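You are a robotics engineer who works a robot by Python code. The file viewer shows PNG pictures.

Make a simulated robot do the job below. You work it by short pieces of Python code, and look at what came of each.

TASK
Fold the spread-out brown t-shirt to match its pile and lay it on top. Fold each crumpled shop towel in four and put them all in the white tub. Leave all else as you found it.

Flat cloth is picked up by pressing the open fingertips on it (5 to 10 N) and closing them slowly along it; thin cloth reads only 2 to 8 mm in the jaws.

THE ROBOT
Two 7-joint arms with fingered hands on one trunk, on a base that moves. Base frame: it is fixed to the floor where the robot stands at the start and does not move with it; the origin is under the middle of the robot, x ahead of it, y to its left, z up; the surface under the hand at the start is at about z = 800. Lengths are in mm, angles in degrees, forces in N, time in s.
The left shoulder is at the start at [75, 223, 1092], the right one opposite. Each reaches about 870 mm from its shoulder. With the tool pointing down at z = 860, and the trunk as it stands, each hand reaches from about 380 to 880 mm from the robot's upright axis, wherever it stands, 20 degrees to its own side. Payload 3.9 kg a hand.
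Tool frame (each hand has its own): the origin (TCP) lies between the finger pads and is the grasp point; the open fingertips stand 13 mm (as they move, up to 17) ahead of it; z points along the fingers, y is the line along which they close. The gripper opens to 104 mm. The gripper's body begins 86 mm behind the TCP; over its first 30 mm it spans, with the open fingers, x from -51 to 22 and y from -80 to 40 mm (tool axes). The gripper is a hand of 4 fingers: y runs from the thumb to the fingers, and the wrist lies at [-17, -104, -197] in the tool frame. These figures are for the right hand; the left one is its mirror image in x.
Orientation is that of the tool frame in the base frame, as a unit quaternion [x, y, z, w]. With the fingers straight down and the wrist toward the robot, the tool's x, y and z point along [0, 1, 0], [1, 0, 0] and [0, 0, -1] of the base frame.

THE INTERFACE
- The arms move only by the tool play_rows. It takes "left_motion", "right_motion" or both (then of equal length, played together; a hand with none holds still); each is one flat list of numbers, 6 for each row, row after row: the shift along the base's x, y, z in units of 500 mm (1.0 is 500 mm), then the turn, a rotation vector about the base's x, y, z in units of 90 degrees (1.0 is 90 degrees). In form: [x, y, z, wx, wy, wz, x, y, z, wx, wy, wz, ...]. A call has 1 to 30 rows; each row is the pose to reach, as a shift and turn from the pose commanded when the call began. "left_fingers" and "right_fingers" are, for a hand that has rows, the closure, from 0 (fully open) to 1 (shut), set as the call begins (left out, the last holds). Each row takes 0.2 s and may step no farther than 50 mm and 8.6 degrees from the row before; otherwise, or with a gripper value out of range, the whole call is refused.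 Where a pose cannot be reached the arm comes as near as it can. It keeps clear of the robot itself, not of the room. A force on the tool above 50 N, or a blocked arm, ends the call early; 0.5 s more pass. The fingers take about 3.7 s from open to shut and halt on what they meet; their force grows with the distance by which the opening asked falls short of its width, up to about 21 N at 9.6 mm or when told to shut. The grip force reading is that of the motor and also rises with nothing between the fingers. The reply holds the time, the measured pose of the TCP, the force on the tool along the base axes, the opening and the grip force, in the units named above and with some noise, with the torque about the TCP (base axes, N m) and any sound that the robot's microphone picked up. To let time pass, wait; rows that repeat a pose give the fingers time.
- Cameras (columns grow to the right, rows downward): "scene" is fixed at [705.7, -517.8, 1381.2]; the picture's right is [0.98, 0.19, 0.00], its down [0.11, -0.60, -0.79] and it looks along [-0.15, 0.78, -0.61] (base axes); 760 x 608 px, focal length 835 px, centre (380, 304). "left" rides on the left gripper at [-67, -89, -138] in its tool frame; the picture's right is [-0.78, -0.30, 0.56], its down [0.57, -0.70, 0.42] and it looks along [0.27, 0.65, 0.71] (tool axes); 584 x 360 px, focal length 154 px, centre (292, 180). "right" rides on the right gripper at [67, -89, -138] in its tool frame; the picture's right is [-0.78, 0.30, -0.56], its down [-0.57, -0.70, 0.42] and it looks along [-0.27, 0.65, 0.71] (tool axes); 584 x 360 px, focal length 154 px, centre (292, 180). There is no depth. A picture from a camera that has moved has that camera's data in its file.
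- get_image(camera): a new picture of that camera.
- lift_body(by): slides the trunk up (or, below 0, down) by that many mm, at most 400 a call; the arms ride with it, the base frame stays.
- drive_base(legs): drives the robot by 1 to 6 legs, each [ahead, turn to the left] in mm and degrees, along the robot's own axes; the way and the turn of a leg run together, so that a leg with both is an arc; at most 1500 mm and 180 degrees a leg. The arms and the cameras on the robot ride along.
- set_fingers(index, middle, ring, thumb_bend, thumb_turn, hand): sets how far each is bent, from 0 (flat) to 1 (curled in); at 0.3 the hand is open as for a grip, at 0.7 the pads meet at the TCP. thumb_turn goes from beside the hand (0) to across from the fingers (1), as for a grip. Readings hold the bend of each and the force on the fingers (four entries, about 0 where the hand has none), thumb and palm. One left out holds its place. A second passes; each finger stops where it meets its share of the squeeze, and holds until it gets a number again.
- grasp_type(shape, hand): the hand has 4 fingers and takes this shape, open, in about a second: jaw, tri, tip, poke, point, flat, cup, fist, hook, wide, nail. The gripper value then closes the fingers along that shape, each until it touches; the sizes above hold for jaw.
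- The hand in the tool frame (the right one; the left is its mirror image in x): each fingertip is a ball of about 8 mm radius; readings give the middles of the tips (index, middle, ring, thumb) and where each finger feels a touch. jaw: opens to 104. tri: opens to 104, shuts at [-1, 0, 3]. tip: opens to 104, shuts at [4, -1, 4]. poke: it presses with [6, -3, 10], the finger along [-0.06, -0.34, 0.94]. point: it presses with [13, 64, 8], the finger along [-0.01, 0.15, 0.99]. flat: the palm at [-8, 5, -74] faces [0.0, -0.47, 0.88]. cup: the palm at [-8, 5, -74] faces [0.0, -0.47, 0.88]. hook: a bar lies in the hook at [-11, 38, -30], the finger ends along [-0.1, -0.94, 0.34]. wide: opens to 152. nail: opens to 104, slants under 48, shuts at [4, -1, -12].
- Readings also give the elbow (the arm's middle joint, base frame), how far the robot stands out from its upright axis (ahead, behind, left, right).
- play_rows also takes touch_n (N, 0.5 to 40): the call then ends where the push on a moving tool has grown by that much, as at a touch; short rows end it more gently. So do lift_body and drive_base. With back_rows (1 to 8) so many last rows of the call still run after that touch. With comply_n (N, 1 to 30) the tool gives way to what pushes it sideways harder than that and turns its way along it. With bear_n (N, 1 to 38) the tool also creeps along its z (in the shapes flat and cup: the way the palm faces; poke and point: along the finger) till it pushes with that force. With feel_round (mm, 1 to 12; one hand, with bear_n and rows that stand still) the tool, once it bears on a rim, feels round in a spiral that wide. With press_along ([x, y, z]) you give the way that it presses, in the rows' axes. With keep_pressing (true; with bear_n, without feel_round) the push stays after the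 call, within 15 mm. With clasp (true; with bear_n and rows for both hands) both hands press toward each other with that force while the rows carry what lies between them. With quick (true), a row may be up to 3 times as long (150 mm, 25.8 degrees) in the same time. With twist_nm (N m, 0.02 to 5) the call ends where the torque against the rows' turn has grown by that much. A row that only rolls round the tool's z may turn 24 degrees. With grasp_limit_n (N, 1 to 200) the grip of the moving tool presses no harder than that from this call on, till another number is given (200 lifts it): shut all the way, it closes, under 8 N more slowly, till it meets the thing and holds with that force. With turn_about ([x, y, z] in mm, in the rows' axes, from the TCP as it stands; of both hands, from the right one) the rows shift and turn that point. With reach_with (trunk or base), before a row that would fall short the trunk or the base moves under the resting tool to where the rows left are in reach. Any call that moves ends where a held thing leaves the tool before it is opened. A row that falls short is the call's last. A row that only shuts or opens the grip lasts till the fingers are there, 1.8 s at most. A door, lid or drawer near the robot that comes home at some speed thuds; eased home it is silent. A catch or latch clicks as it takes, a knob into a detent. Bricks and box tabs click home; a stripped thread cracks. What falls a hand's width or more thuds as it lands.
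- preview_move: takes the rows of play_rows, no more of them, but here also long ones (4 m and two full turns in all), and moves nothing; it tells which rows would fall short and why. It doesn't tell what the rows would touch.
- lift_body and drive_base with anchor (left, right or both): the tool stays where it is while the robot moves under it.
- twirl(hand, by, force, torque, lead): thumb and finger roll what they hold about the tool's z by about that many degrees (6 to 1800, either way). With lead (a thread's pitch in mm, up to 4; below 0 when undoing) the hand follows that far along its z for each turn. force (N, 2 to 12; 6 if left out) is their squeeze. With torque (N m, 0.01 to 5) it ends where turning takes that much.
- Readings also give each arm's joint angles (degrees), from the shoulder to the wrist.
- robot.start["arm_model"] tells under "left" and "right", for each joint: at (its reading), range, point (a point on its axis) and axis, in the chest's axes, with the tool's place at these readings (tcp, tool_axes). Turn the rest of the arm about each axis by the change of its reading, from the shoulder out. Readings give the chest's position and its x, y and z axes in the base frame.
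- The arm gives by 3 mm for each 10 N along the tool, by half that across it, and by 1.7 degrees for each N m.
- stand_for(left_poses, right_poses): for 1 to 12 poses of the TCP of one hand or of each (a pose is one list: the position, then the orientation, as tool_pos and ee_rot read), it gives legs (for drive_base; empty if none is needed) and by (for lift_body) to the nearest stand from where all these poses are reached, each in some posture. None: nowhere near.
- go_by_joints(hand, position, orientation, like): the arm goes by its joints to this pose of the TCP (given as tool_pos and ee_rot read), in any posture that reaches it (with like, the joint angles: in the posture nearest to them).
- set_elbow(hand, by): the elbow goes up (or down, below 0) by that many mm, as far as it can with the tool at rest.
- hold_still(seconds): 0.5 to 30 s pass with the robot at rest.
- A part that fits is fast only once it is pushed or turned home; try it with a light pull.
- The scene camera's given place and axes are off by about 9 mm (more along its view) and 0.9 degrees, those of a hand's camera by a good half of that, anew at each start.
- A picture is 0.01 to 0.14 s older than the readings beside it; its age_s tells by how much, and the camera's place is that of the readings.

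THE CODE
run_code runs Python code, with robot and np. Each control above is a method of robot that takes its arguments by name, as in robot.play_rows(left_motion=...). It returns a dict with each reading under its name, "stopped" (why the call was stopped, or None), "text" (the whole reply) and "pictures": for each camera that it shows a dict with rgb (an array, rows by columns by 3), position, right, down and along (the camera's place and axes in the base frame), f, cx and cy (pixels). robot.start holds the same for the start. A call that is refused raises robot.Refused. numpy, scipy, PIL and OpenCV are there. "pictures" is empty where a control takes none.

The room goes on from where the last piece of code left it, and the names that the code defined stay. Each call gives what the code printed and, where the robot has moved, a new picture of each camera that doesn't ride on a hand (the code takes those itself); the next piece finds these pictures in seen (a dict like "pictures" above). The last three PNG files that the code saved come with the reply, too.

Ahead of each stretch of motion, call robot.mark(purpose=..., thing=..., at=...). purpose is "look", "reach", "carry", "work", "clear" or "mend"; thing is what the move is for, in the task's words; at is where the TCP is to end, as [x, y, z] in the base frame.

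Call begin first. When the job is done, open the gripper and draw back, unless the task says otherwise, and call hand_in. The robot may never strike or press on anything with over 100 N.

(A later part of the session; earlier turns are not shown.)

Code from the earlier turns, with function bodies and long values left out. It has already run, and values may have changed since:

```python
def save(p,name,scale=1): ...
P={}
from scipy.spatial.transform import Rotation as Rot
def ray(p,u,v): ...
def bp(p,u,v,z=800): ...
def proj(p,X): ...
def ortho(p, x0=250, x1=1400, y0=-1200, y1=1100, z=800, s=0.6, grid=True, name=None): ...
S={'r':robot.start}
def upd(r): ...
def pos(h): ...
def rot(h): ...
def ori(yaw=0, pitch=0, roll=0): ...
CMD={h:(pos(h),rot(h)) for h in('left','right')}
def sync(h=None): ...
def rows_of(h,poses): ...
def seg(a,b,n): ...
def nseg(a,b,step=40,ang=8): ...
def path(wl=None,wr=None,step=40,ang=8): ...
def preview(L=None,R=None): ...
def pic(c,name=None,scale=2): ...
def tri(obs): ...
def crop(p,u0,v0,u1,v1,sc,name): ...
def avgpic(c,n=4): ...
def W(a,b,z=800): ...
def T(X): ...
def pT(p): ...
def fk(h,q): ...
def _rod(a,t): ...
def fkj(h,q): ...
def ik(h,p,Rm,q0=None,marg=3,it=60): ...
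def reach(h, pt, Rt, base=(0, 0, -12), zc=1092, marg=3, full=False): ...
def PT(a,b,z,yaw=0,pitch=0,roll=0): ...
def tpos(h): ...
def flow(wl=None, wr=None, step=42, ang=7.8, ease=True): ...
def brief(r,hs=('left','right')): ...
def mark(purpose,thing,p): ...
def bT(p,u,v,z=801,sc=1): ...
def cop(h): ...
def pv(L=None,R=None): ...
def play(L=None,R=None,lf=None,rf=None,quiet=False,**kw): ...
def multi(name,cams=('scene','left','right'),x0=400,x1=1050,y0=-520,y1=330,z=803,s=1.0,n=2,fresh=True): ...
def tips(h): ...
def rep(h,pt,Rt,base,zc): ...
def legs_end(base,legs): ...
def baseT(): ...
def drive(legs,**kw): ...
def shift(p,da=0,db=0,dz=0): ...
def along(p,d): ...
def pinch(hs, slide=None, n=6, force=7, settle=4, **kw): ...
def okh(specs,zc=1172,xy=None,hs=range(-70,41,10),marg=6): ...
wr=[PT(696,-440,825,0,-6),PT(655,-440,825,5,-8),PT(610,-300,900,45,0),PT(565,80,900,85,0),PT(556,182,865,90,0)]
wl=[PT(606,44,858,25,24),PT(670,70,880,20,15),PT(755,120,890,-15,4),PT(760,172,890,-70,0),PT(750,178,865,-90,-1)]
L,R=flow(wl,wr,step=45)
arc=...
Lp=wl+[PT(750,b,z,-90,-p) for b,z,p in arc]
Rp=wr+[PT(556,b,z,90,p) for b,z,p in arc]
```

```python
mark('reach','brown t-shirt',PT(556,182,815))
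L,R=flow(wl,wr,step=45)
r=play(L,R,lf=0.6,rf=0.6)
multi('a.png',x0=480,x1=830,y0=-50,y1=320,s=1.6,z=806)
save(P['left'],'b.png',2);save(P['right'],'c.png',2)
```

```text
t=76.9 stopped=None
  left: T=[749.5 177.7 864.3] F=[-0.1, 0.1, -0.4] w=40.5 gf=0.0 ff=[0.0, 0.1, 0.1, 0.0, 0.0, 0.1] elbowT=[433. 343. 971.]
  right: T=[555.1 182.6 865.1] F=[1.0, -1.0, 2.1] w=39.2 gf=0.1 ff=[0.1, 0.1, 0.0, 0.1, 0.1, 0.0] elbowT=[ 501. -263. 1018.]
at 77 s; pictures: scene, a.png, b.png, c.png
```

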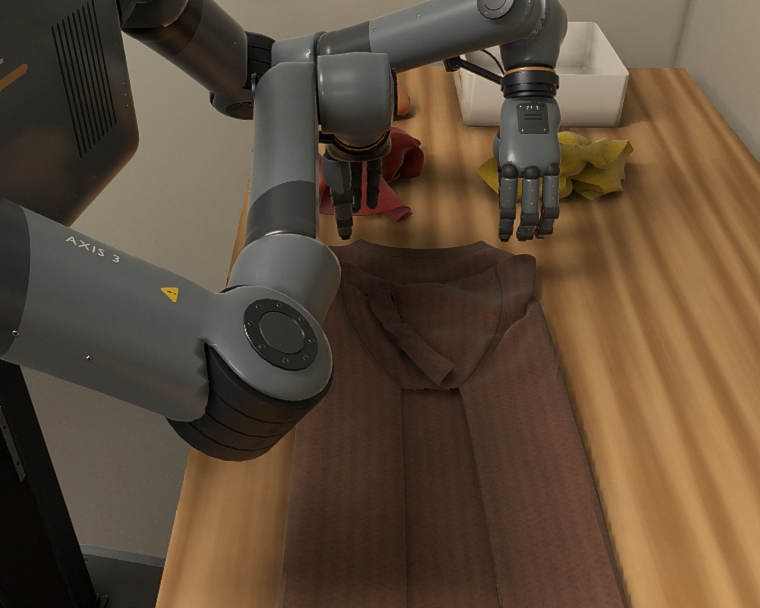

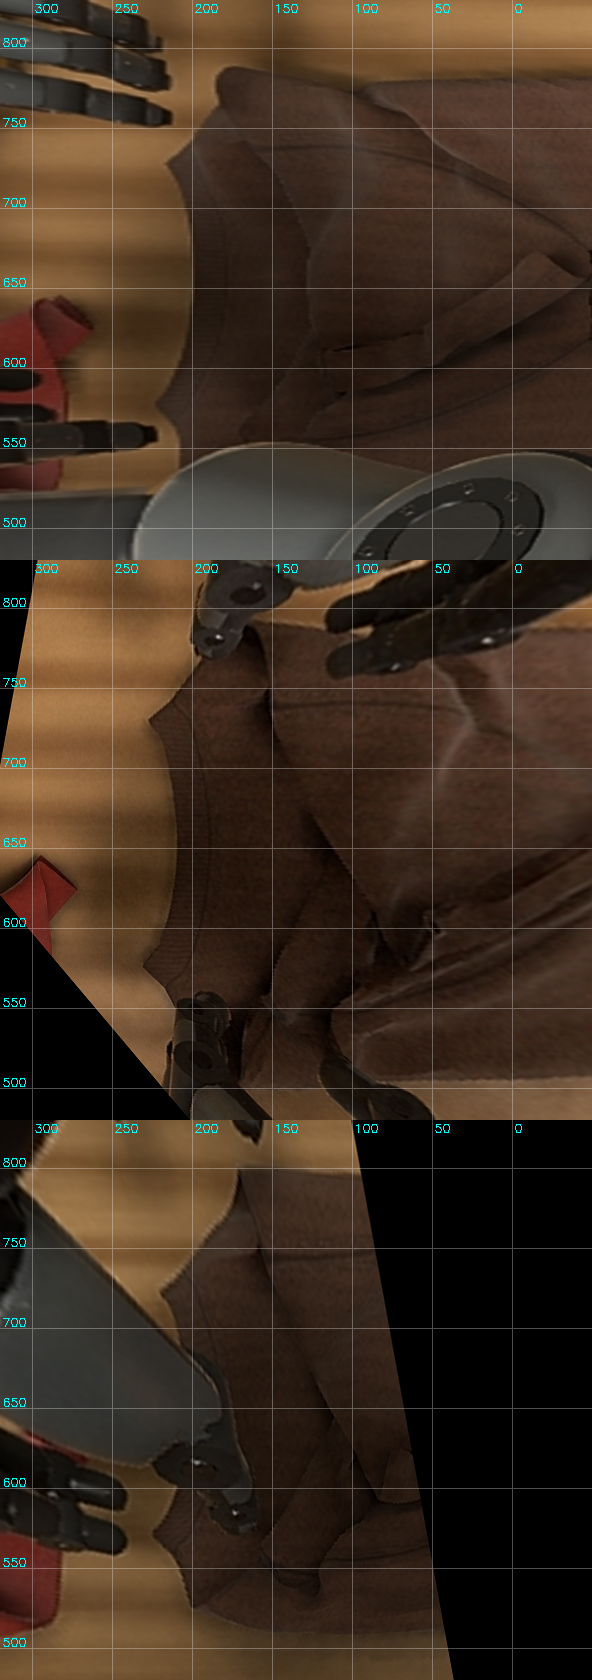

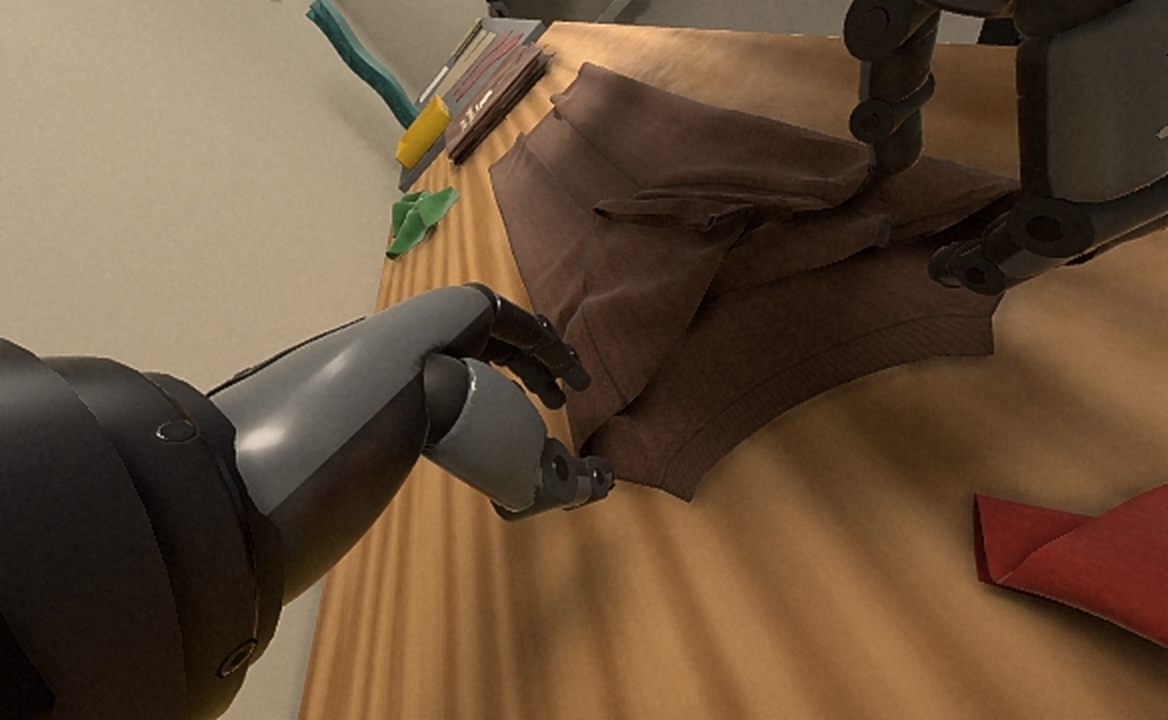

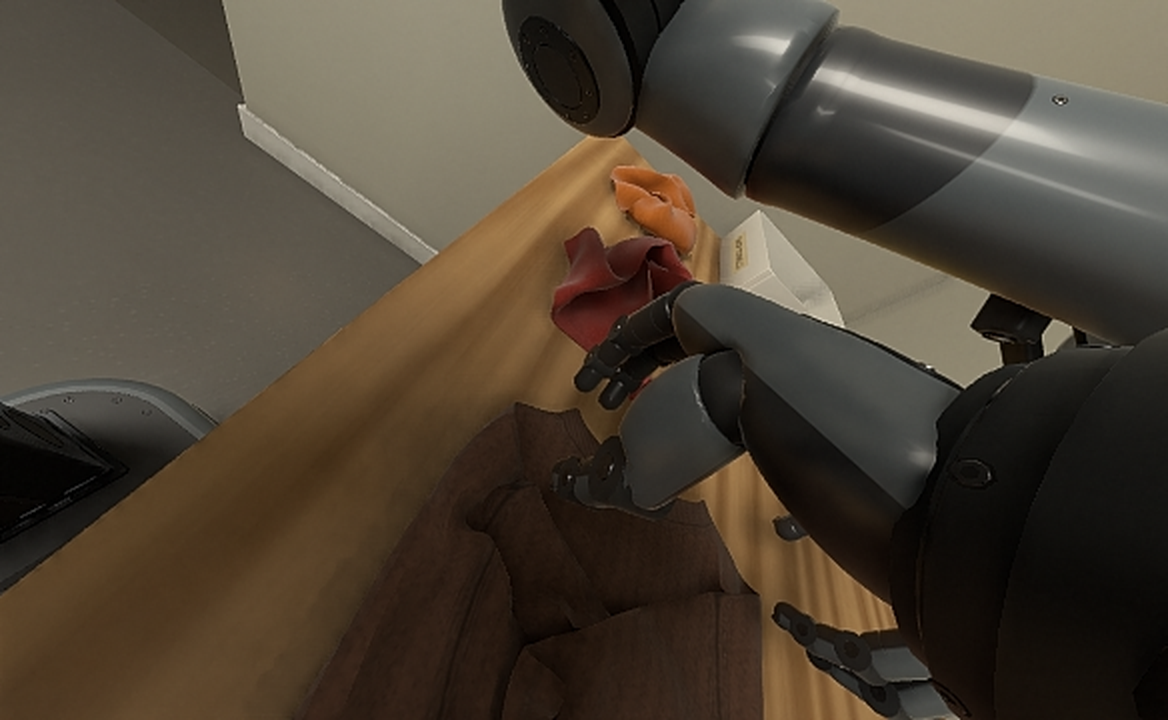

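```python
gl=PT(752,173,819,-90,-0.5); gr=PT(546,177,817,90,-1)
L,R=flow([gl],[gr],step=22)
if pv(L,R):
    play(L,R)
    mark('work','brown t-shirt',PT(546,-440,835))
    pinch(('left','right'),slide={'left':17,'right':-17},force=8,n=7,settle=5)
    L,R=flow([shift(CMD['left'],0,-14,45)],[shift(CMD['right'],0,-14,45)],step=16); play(L,R)
    save(avgpic('left',2),'b.png',2);save(avgpic('right',2),'c.png',2)
```

```text
every row is in reach
t=78.1 stopped=None
  left: T=[751.6 172.5 819. ] F=[-0.2, 0.1, 0.2] w=40.5 gf=0.1 ff=[0.1, 0.0, 0.0, 0.0, 0.0, 0.0] elbowT=[425. 332. 958.]
  right: T=[545.4 177.5 817. ] F=[0.4, -0.6, 1.6] w=39.2 gf=0.1 ff=[0.1, 0.0, 0.0, 0.0, 0.1, 0.1] elbowT=[ 489. -268. 1002.]
t=79.5 stopped=None
  left: T=[752.  171.8 814.9] F=[-0.6, -0.1, 8.0] w=41.0 gf=0.1 ff=[0.1, 0.1, 0.0, 0.0, 0.0, 0.0] elbowT=[425. 331. 957.]
  right: T=[545.  177.8 813.5] F=[1.2, -0.6, 7.4] w=39.7 gf=0.1 ff=[0.1, 0.1, 0.1, 0.0, 0.0, 0.0] elbowT=[ 488. -266. 1001.]
{'left': array([-1., 38.]), 'right': array([  2., -22.])}
t=81.9 stopped=None
  left: T=[751.5 153.9 814.8] F=[-0.2, -1.9, 6.0] w=0.0 gf=17.5 ff=[0.0, 0.0, 0.0, 0.0, 0.0, 0.1] elbowT=[427. 326. 954.]
  right: T=[544.7 160.5 814.2] F=[0.4, -0.6, 8.1] w=0.0 gf=20.8 ff=[0.0, 0.0, 0.1, 0.0, 0.1, 0.0] elbowT=[ 487. -283.  999.]
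{'left': array([10., 16.]), 'right': array([ 4., -7.])}
t=83.3 stopped=None
  left: T=[751.7 141.9 855.8] F=[-0.3, 0.2, -0.1] w=0.0 gf=21.8 ff=[0.0, 0.1, 0.0, 0.0, 0.1, 0.1] elbowT=[439. 328. 961.]
  right: T=[545.8 145.7 855.7] F=[0.5, -0.6, 1.4] w=0.0 gf=21.6 ff=[0.1, 0.0, 0.1, 0.0, 0.0, 0.0] elbowT=[ 495. -298. 1011.]
at 84 s; pictures: scene, b.png, c.png
```

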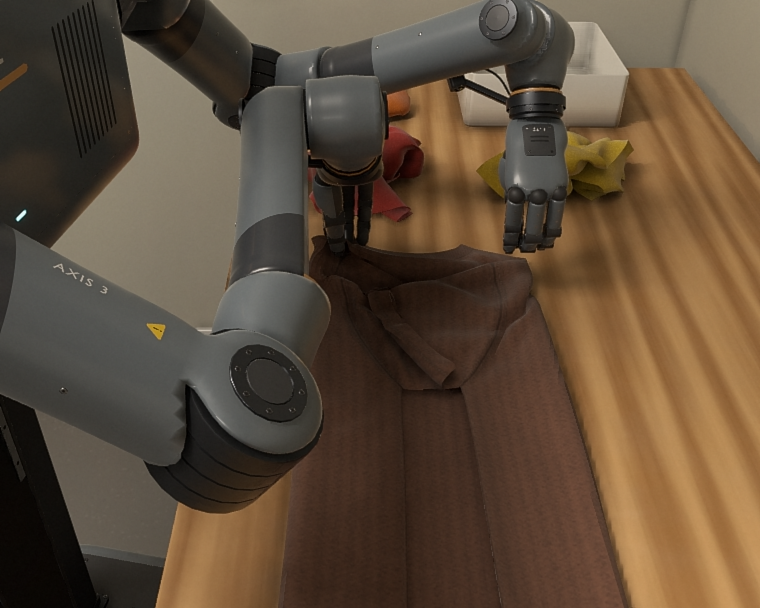

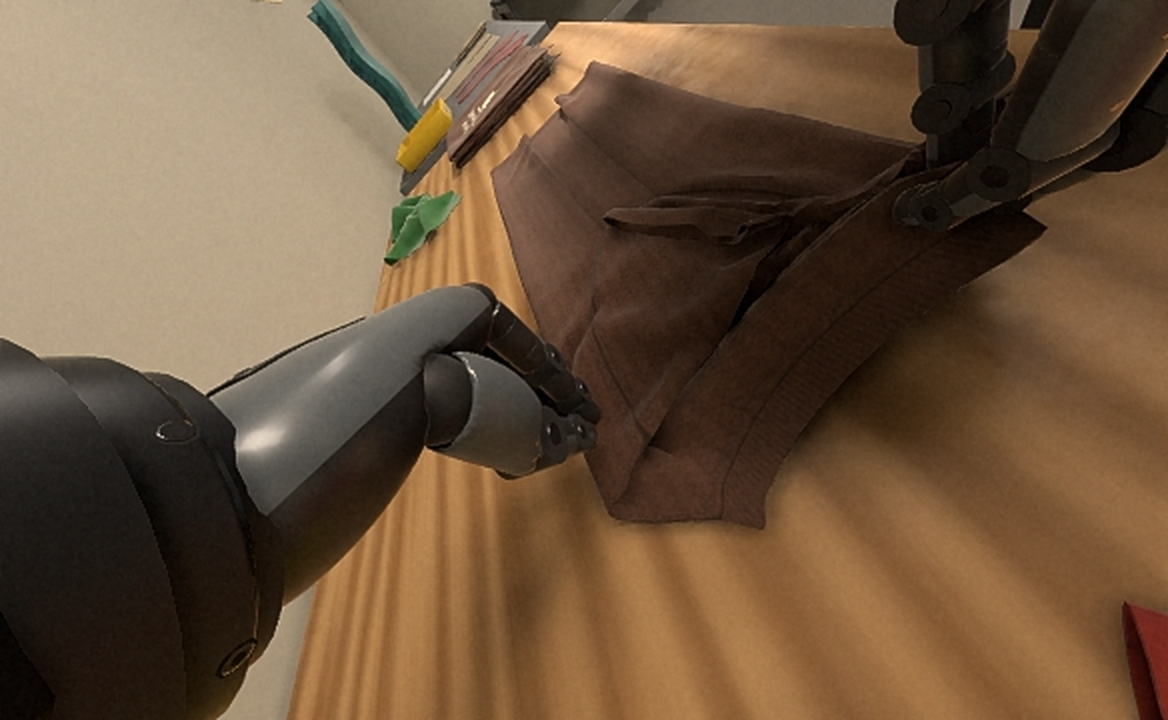

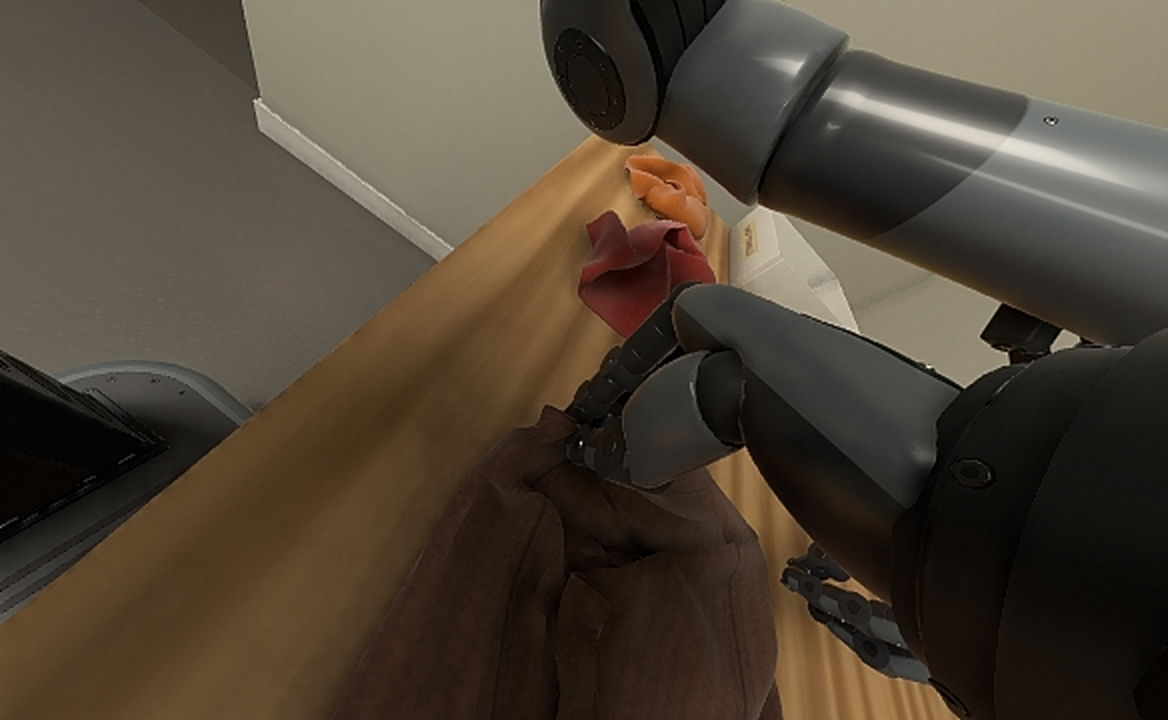

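```python
multi('a.png',cams=('scene','left'),x0=600,x1=830,y0=50,y1=280,s=3,z=806)
```

```text
at 87 s; pictures: a.png
```

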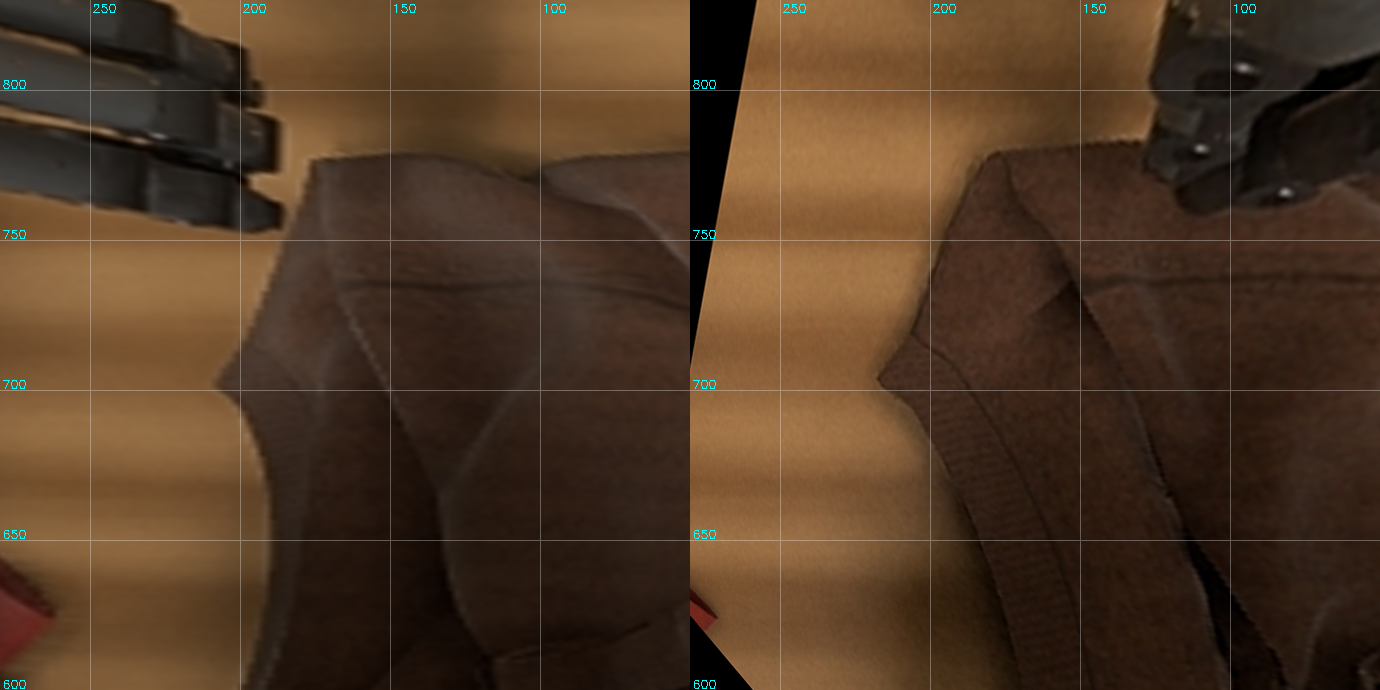

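```python
def press(hs,force=7,n=4,tol=14,maxit=2):
    # press, and tilt a hand while only its thumb or only its fingers bear
    Q={h:([CMD[h]]*n if h in hs else None) for h in('left','right')}
    r=play(Q['left'],Q['right'],bear_n=force); c={h:cop(h) for h in hs}; print(c)
    for it in range(maxit):
        bad=[h for h in hs if c[h] is None or abs(c[h][1])>tol]
        if not bad: break
        Q={'left':None,'right':None}
        for h in bad:
            p,R_=CMD[h]; d=0 if c[h] is None else np.clip(c[h][1]/10,-3,3)
            Q[h]=[(p,R_*Rot.from_euler('x',-d,degrees=True))]*4
        r=play(Q['left'],Q['right'],bear_n=force); c.update({h:cop(h) for h in bad}); print(c)
    return c
def shut(hs,slide=None,n=7,force=7,**kw):
    slide=slide or {}
    Q={h:(seg(CMD[h],along(CMD[h],slide.get(h,0)),n)+[along(CMD[h],slide.get(h,0))]*2 if h in hs else None) for h in('left','right')}
    r=play(Q['left'],Q['right'],lf=1,rf=1,bear_n=force,**kw); print({h:cop(h) for h in hs}); return r
# check the tilt's sign: raising the finger side must equal a larger pitch
print(np.degrees(((ori(0,0)*Rot.from_euler('x',-3,degrees=True))*ori(0,3).inv()).magnitude()))
gl=PT(742,159,818,-90,3.5)
mark('mend','brown t-shirt',gl)
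L,_=flow([PT(744,157,845,-90,3),gl],None,step=9)
r=play(L,lf=0.52)
press(('left',),force=8)
```

```text
3.975693351829396e-16
t=88.6 stopped=None
  left: T=[742.2 158.7 817.6] F=[0.0, 0.0, 0.4] w=48.2 gf=0.0 ff=[0.0, 0.1, 0.0, 0.0, 0.1, 0.0] elbowT=[415. 329. 952.]
t=89.6 stopped=None
  left: T=[742.4 158.6 813.9] F=[-0.4, 0.3, 8.1] w=50.0 gf=0.0 ff=[0.1, 0.0, 0.0, 0.1, 0.1, 0.0] elbowT=[414. 328. 951.]
{'left': array([7., 7.])}
at 90 s; pictures: scene
```

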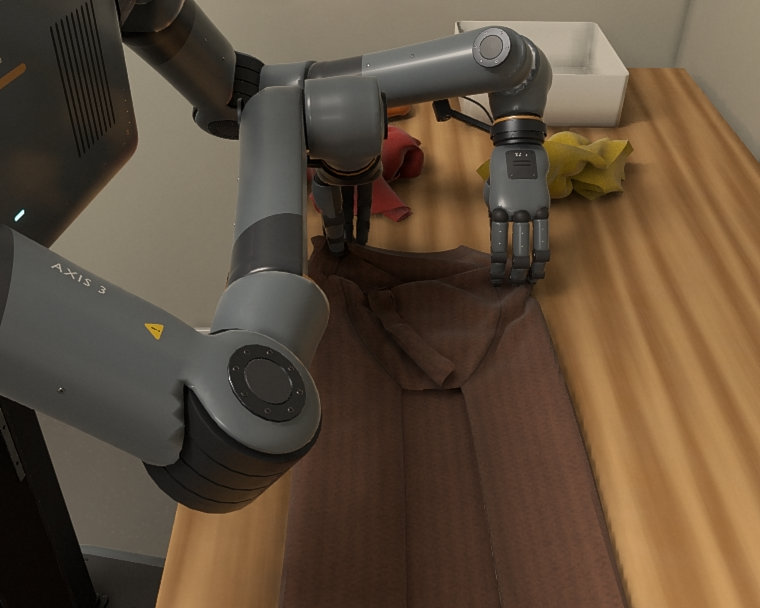

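```python
shut(('left',),slide={'left':12},force=8,n=8)
L,_=flow([PT(752,136,856,-90,0)],None,step=14); play(L)
save(avgpic('left',2),'b.png',2);save(avgpic('right',2),'c.png',2)
```

```text
t=92.1 stopped=None
  left: T=[742.4 146.6 814.4] F=[0.1, 0.4, 7.6] w=7.9 gf=21.2 ff=[0.0, 0.0, 0.1, 0.0, 0.1, 0.1] elbowT=[416. 325. 949.]
{'left': array([ 4., 26.])}
t=93.8 stopped=None
  left: T=[751.7 136.2 854.8] F=[-0.5, 0.1, -0.7] w=6.0 gf=21.1 ff=[0.1, 0.0, 0.0, 0.0, 0.1, 0.0] elbowT=[439. 327. 960.]
at 94 s; pictures: scene, b.png, c.png
```

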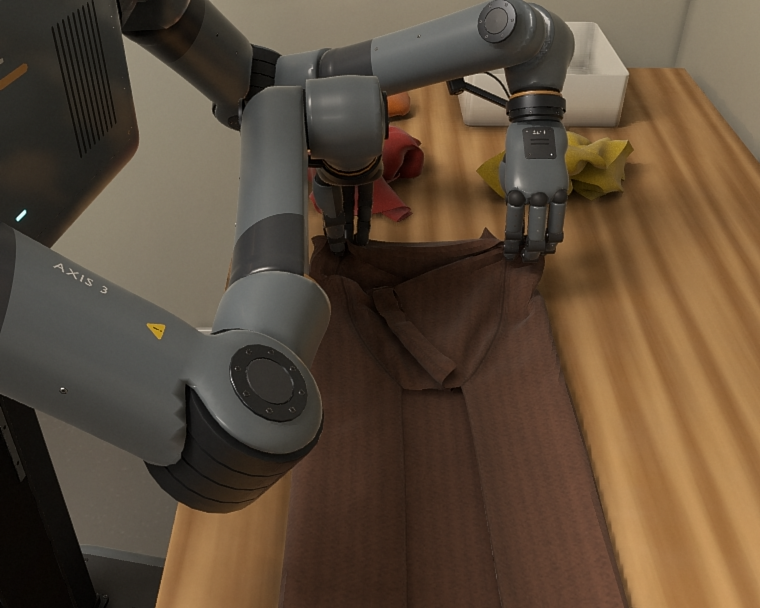

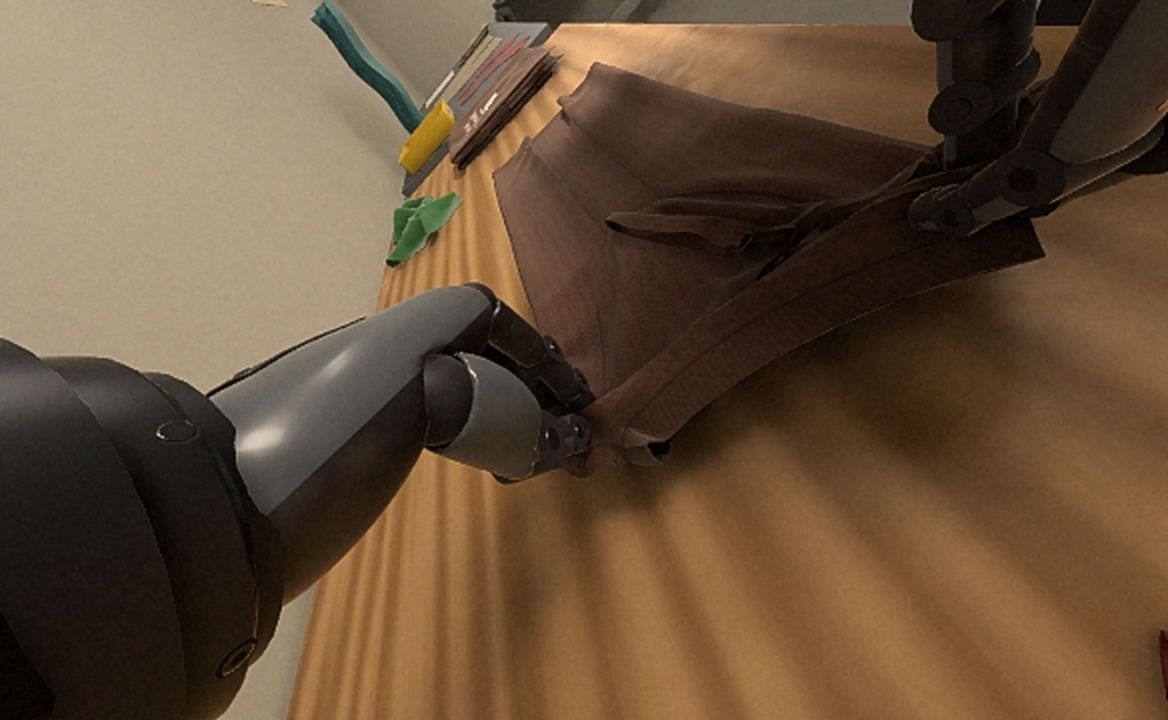

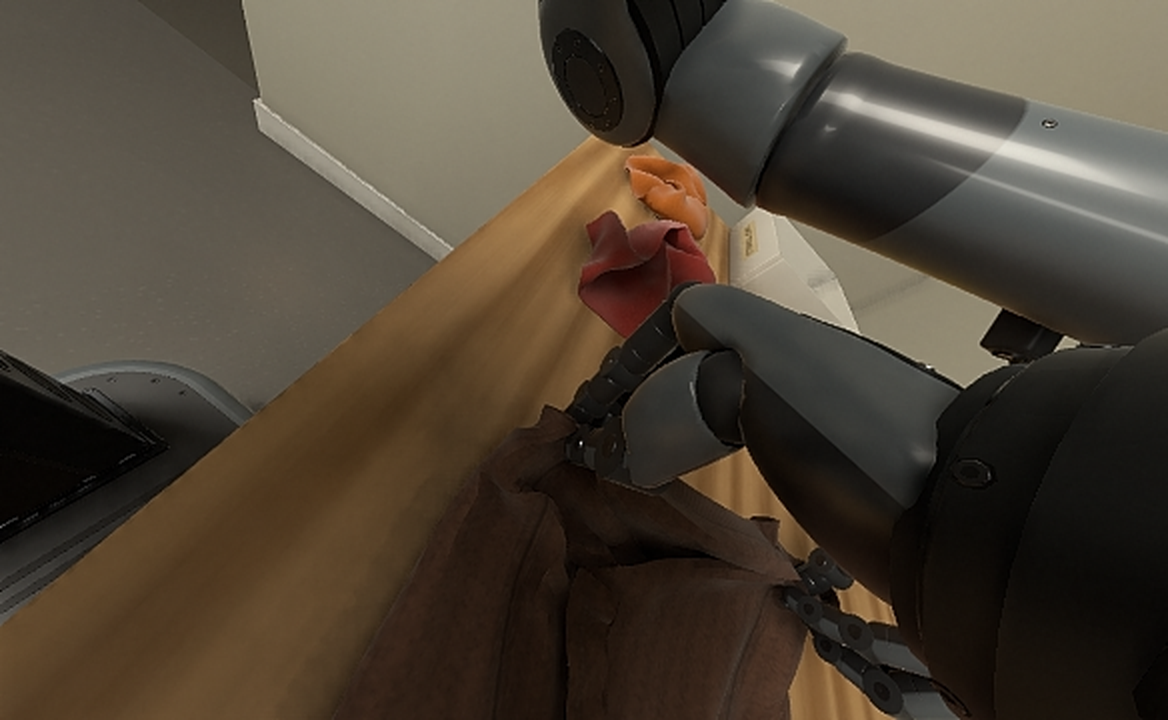

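```python
mark('work','brown t-shirt',PT(546,-415,840))
arc=[(70,915,3),(-30,965,8),(-160,980,14)]
L,R=flow([PT(752,b-12,z,-90,-p) for b,z,p in arc],[PT(546,b,z,90,p) for b,z,p in arc],step=36)
if pv(L,R):
    r=play(L,R)
    save(avgpic('left',2),'b.png',2);save(avgpic('right',2),'c.png',2)
    print(r['left_joint angles'],r['right_joint angles'])
```

```text
every row is in reach
t=96.6 stopped=None
  left: T=[ 751.6 -172.5  978.4] F=[-0.5, 0.4, -0.4] w=6.0 gf=21.1 ff=[0.0, 0.1, 0.0, 0.1, 0.1, 0.0] elbowT=[ 604.  153. 1040.]
  right: T=[ 547.  -160.9  979.5] F=[0.8, -0.4, 1.6] w=0.0 gf=21.9 ff=[0.0, 0.0, 0.0, 0.1, 0.0, 0.0] elbowT=[ 311. -531. 1041.]
[54.3, 22.2, -35.4, 98.6, 63.7, -98.2, -13.2] [21.9, 58.9, -20.2, 142.9, 102.8, -70.8, -33.2]
at 97 s; pictures: scene, b.png, c.png
```

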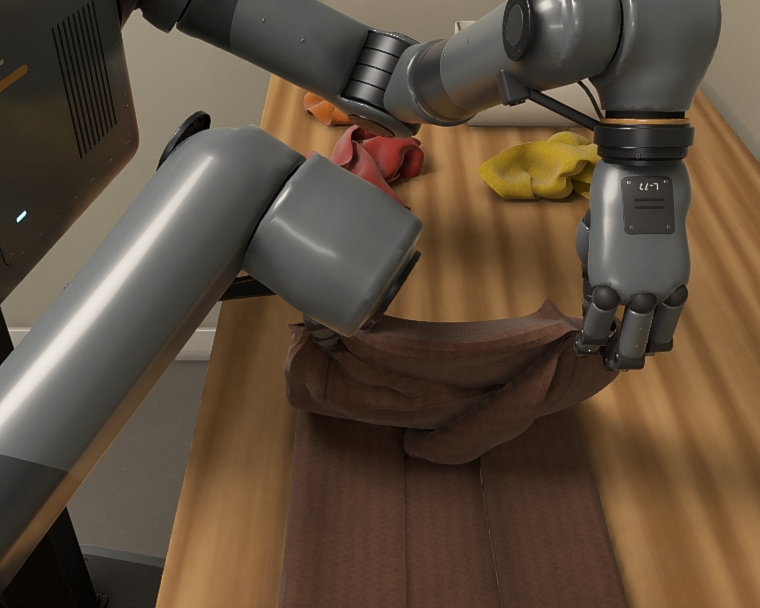

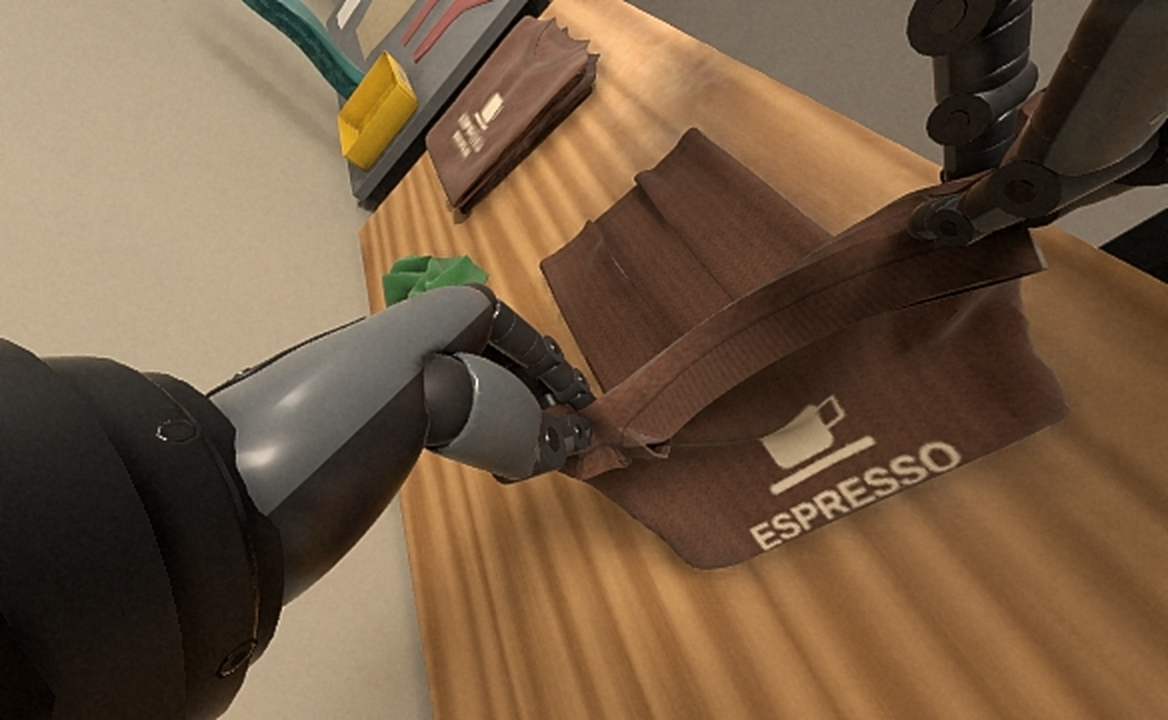

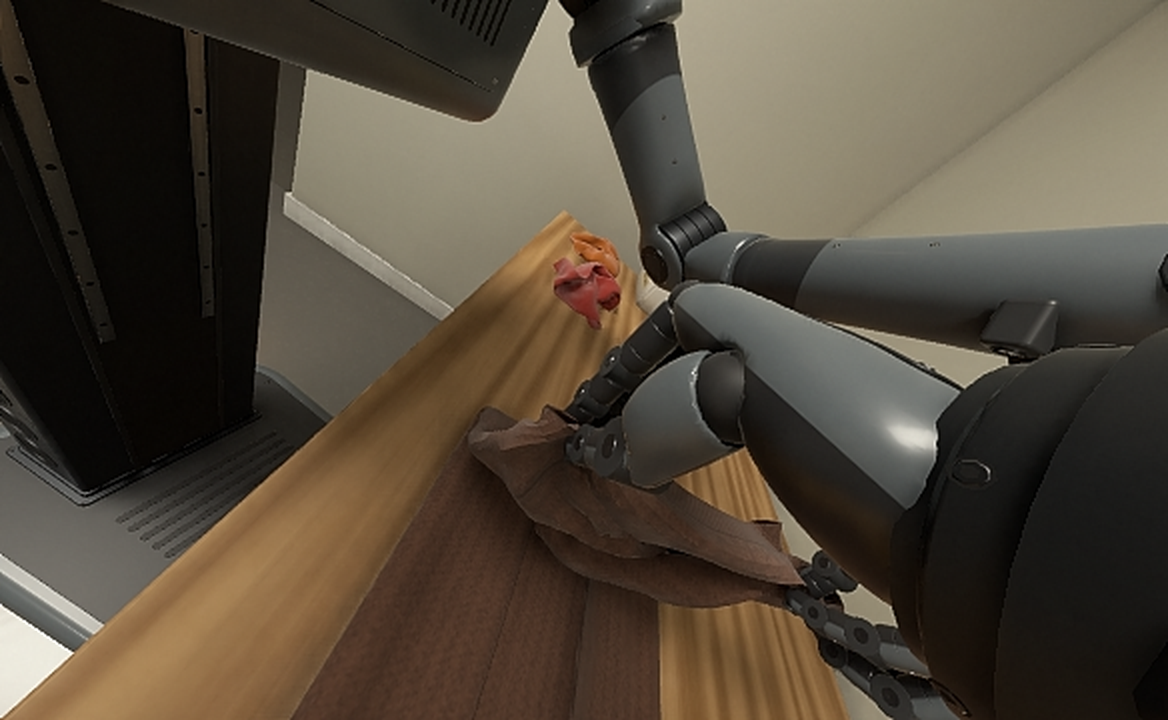

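```python
r=drive([[0,-28]],anchor='both')
arc=[(-260,955,18),(-350,905,24),(-410,850,28)]
wl=[PT(750,b+8,z,-90,-p) for b,z,p in arc]; wr=[PT(544,b,z,90,p+5) for b,z,p in arc]
L,R=flow(wl,wr,step=32)
pv(L,R)
```

```text
t=101.9 stopped=None
  left: T=[ 750.9 -174.   978.1] F=[-0.2, 0.0, -0.4] w=6.0 gf=21.1 ff=[0.1, 0.0, 0.0, 0.0, 0.1, 0.0] elbowT=[ 645.  148. 1002.]
  right: T=[ 546.4 -161.2  979.1] F=[0.2, -0.8, 2.2] w=0.0 gf=20.6 ff=[0.0, 0.0, 0.0, 0.1, 0.0, 0.1] elbowT=[ 278. -481. 1031.]
base [222.4 -45.7 -39.8]
every row is in reach
at 102 s; pictures: scene
```

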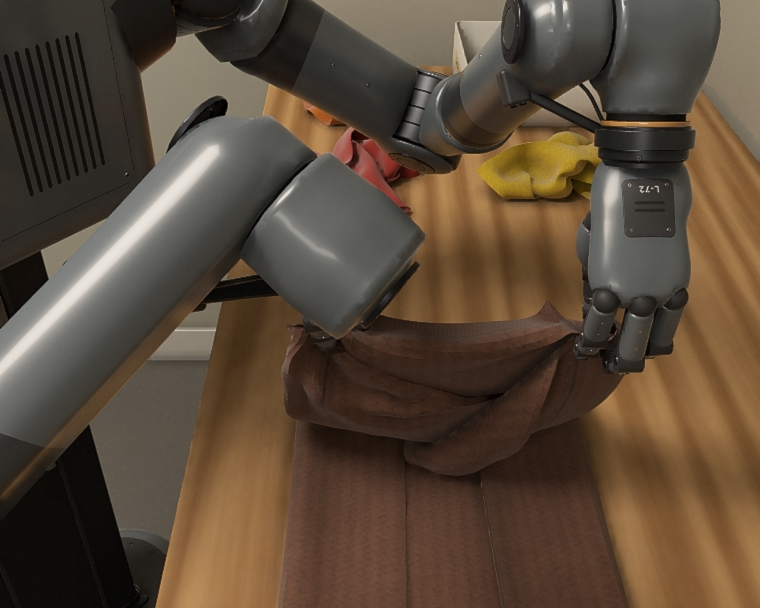

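```python
r=play(L,R)
multi('a.png',x0=440,x1=860,y0=-600,y1=0,s=1.3,z=815)
save(P['left'],'b.png',2);save(P['right'],'c.png',2)
```

```text
t=104.8 stopped=None
  left: T=[ 750.3 -401.1  850.3] F=[-0.2, 0.6, 0.4] w=6.0 gf=20.7 ff=[0.0, 0.1, 0.0, 0.1, 0.2, 0.0] elbowT=[ 647.  -71. 1049.]
  right: T=[ 544.5 -409.7  850.2] F=[-0.1, -0.3, 1.9] w=0.0 gf=21.1 ff=[0.1, 0.0, 0.1, 0.1, 0.1, 0.1] elbowT=[ 232. -488. 1008.]
at 105 s; pictures: scene, a.png, b.png, c.png
```

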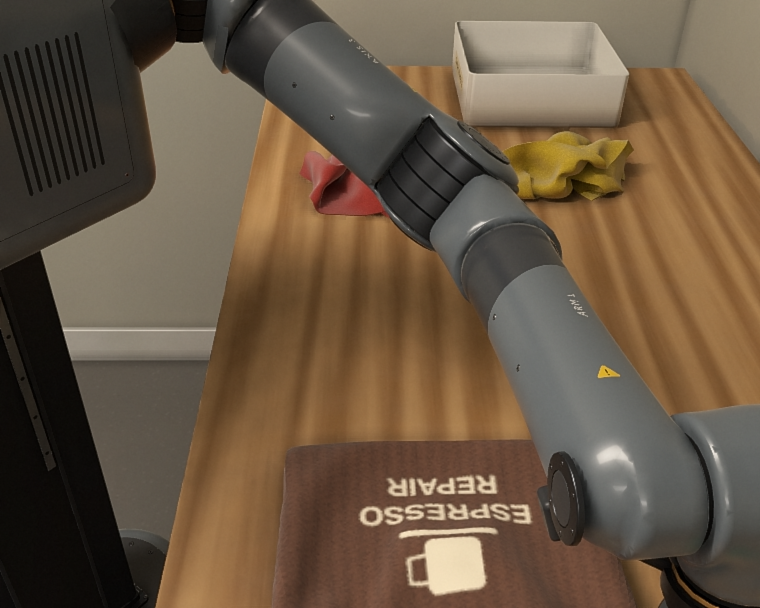

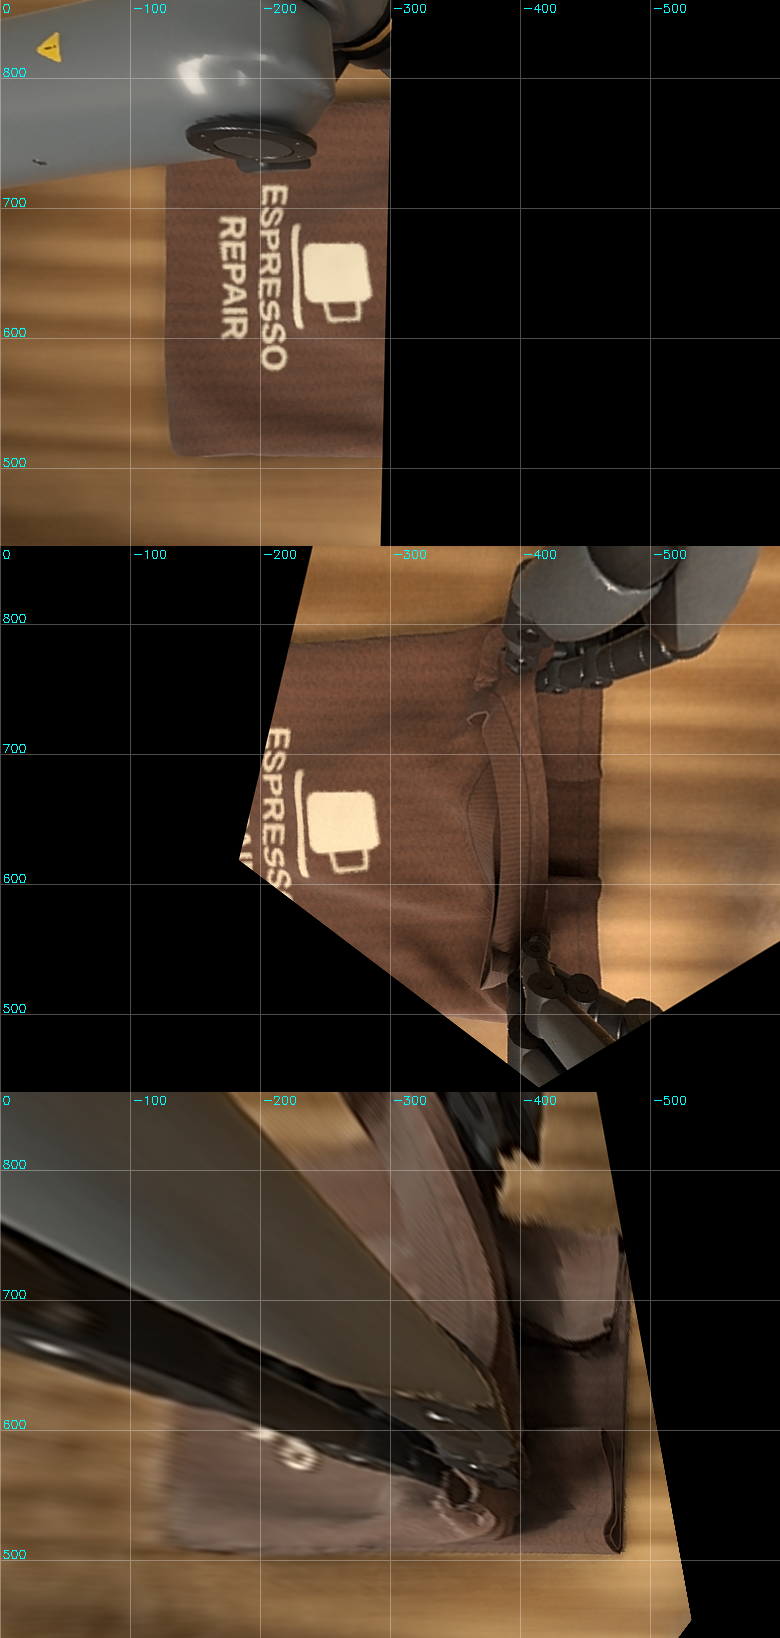

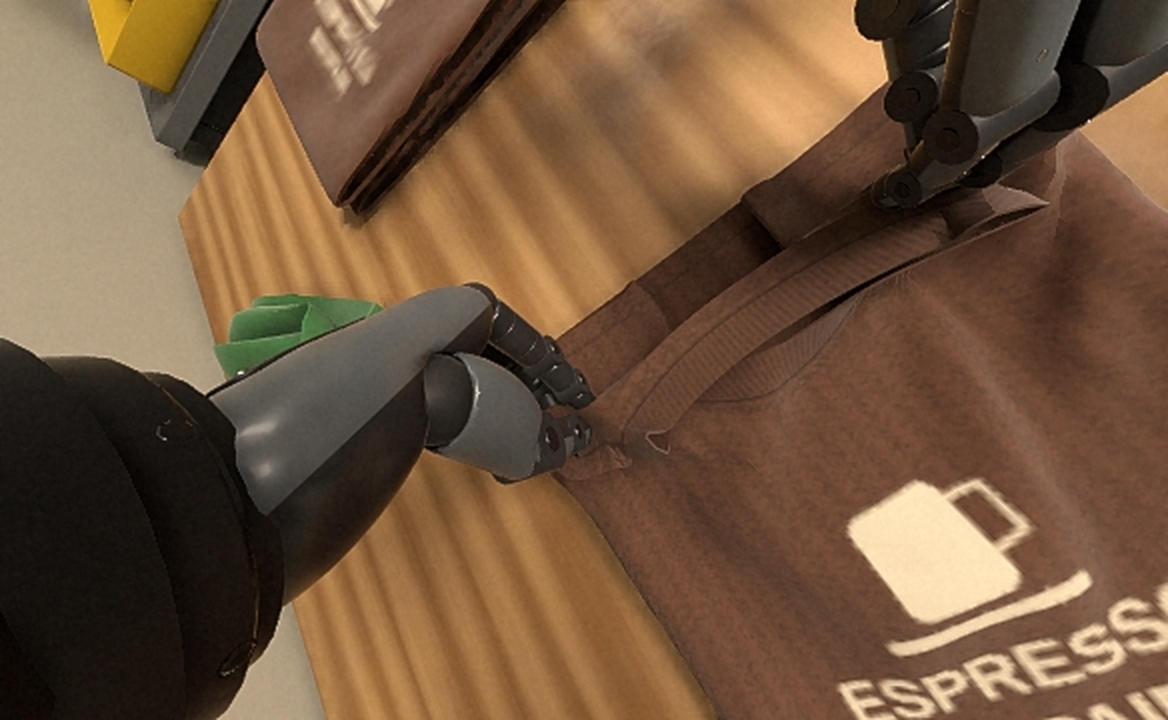

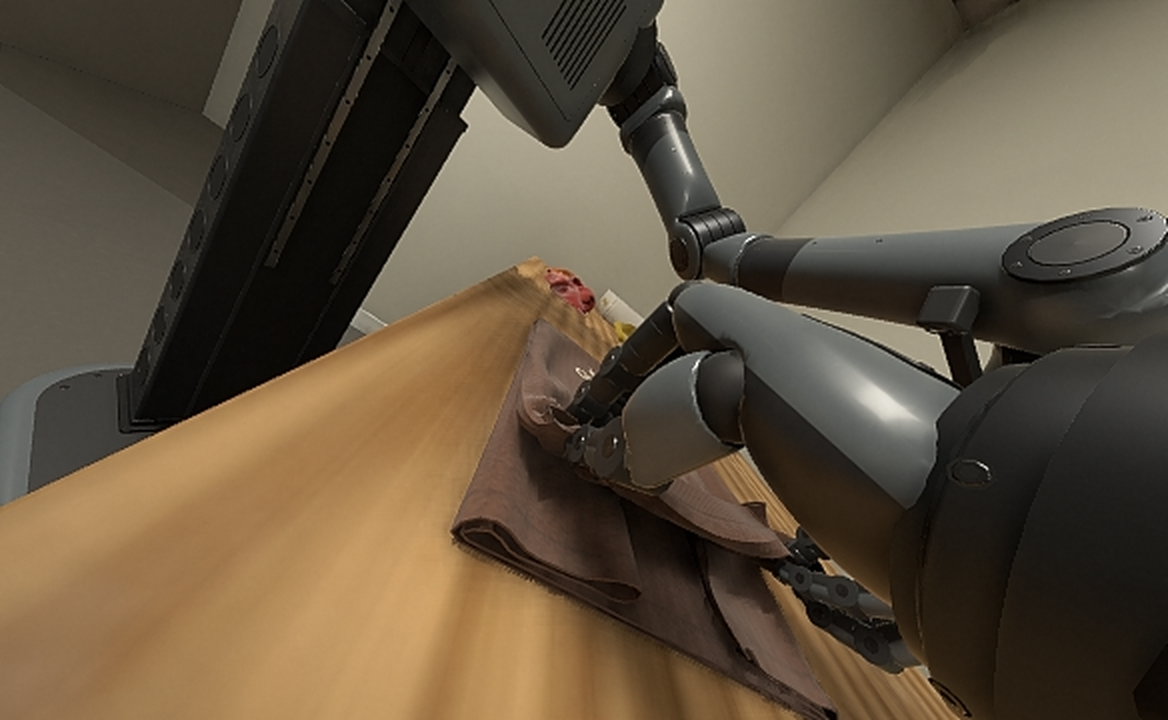

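```python
L,R=flow([PT(751,-428,842,-90,-30)],[PT(544,-437,842,90,36)],step=14)
if pv(L,R):
    play(L,R)
    mark('clear','brown t-shirt',PT(544,-450,845))
    L=seg(CMD['left'],PT(751,-436,846,-90,-26),6); R=seg(CMD['right'],PT(544,-446,846,90,32),6)
    play(L,R,lf=0.6,rf=0.6)
    multi('a.png',cams=('scene','left'),x0=440,x1=860,y0=-600,y1=0,s=1.3,z=820)
    save(P['left'],'b.png',2);save(avgpic('right',2),'c.png',2)
```

```text
every row is in reach
t=106.2 stopped=None
  left: T=[ 750.9 -427.5  842.3] F=[-0.2, 0.5, 0.3] w=6.0 gf=21.0 ff=[0.1, 0.1, 0.0, 0.1, 0.0, 0.0] elbowT=[ 629. -111. 1070.]
  right: T=[ 544.5 -437.   842.5] F=[0.1, -0.3, 2.3] w=0.0 gf=21.1 ff=[0.0, 0.0, 0.0, 0.1, 0.0, 0.1] elbowT=[ 252. -486. 1017.]
t=107.9 stopped=None
  left: T=[ 751.5 -435.8  846.2] F=[0.1, 0.0, -0.2] w=41.2 gf=0.0 ff=[0.0, 0.1, 0.0, 0.1, 0.0, 0.1] elbowT=[ 632. -104. 1065.]
  right: T=[ 545.  -445.8  846.2] F=[0.0, -0.9, 2.3] w=41.5 gf=0.1 ff=[0.1, 0.0, 0.0, 0.0, 0.0, 0.1] elbowT=[ 247. -491. 1021.]
at 108 s; pictures: scene, a.png, b.png, c.png
```

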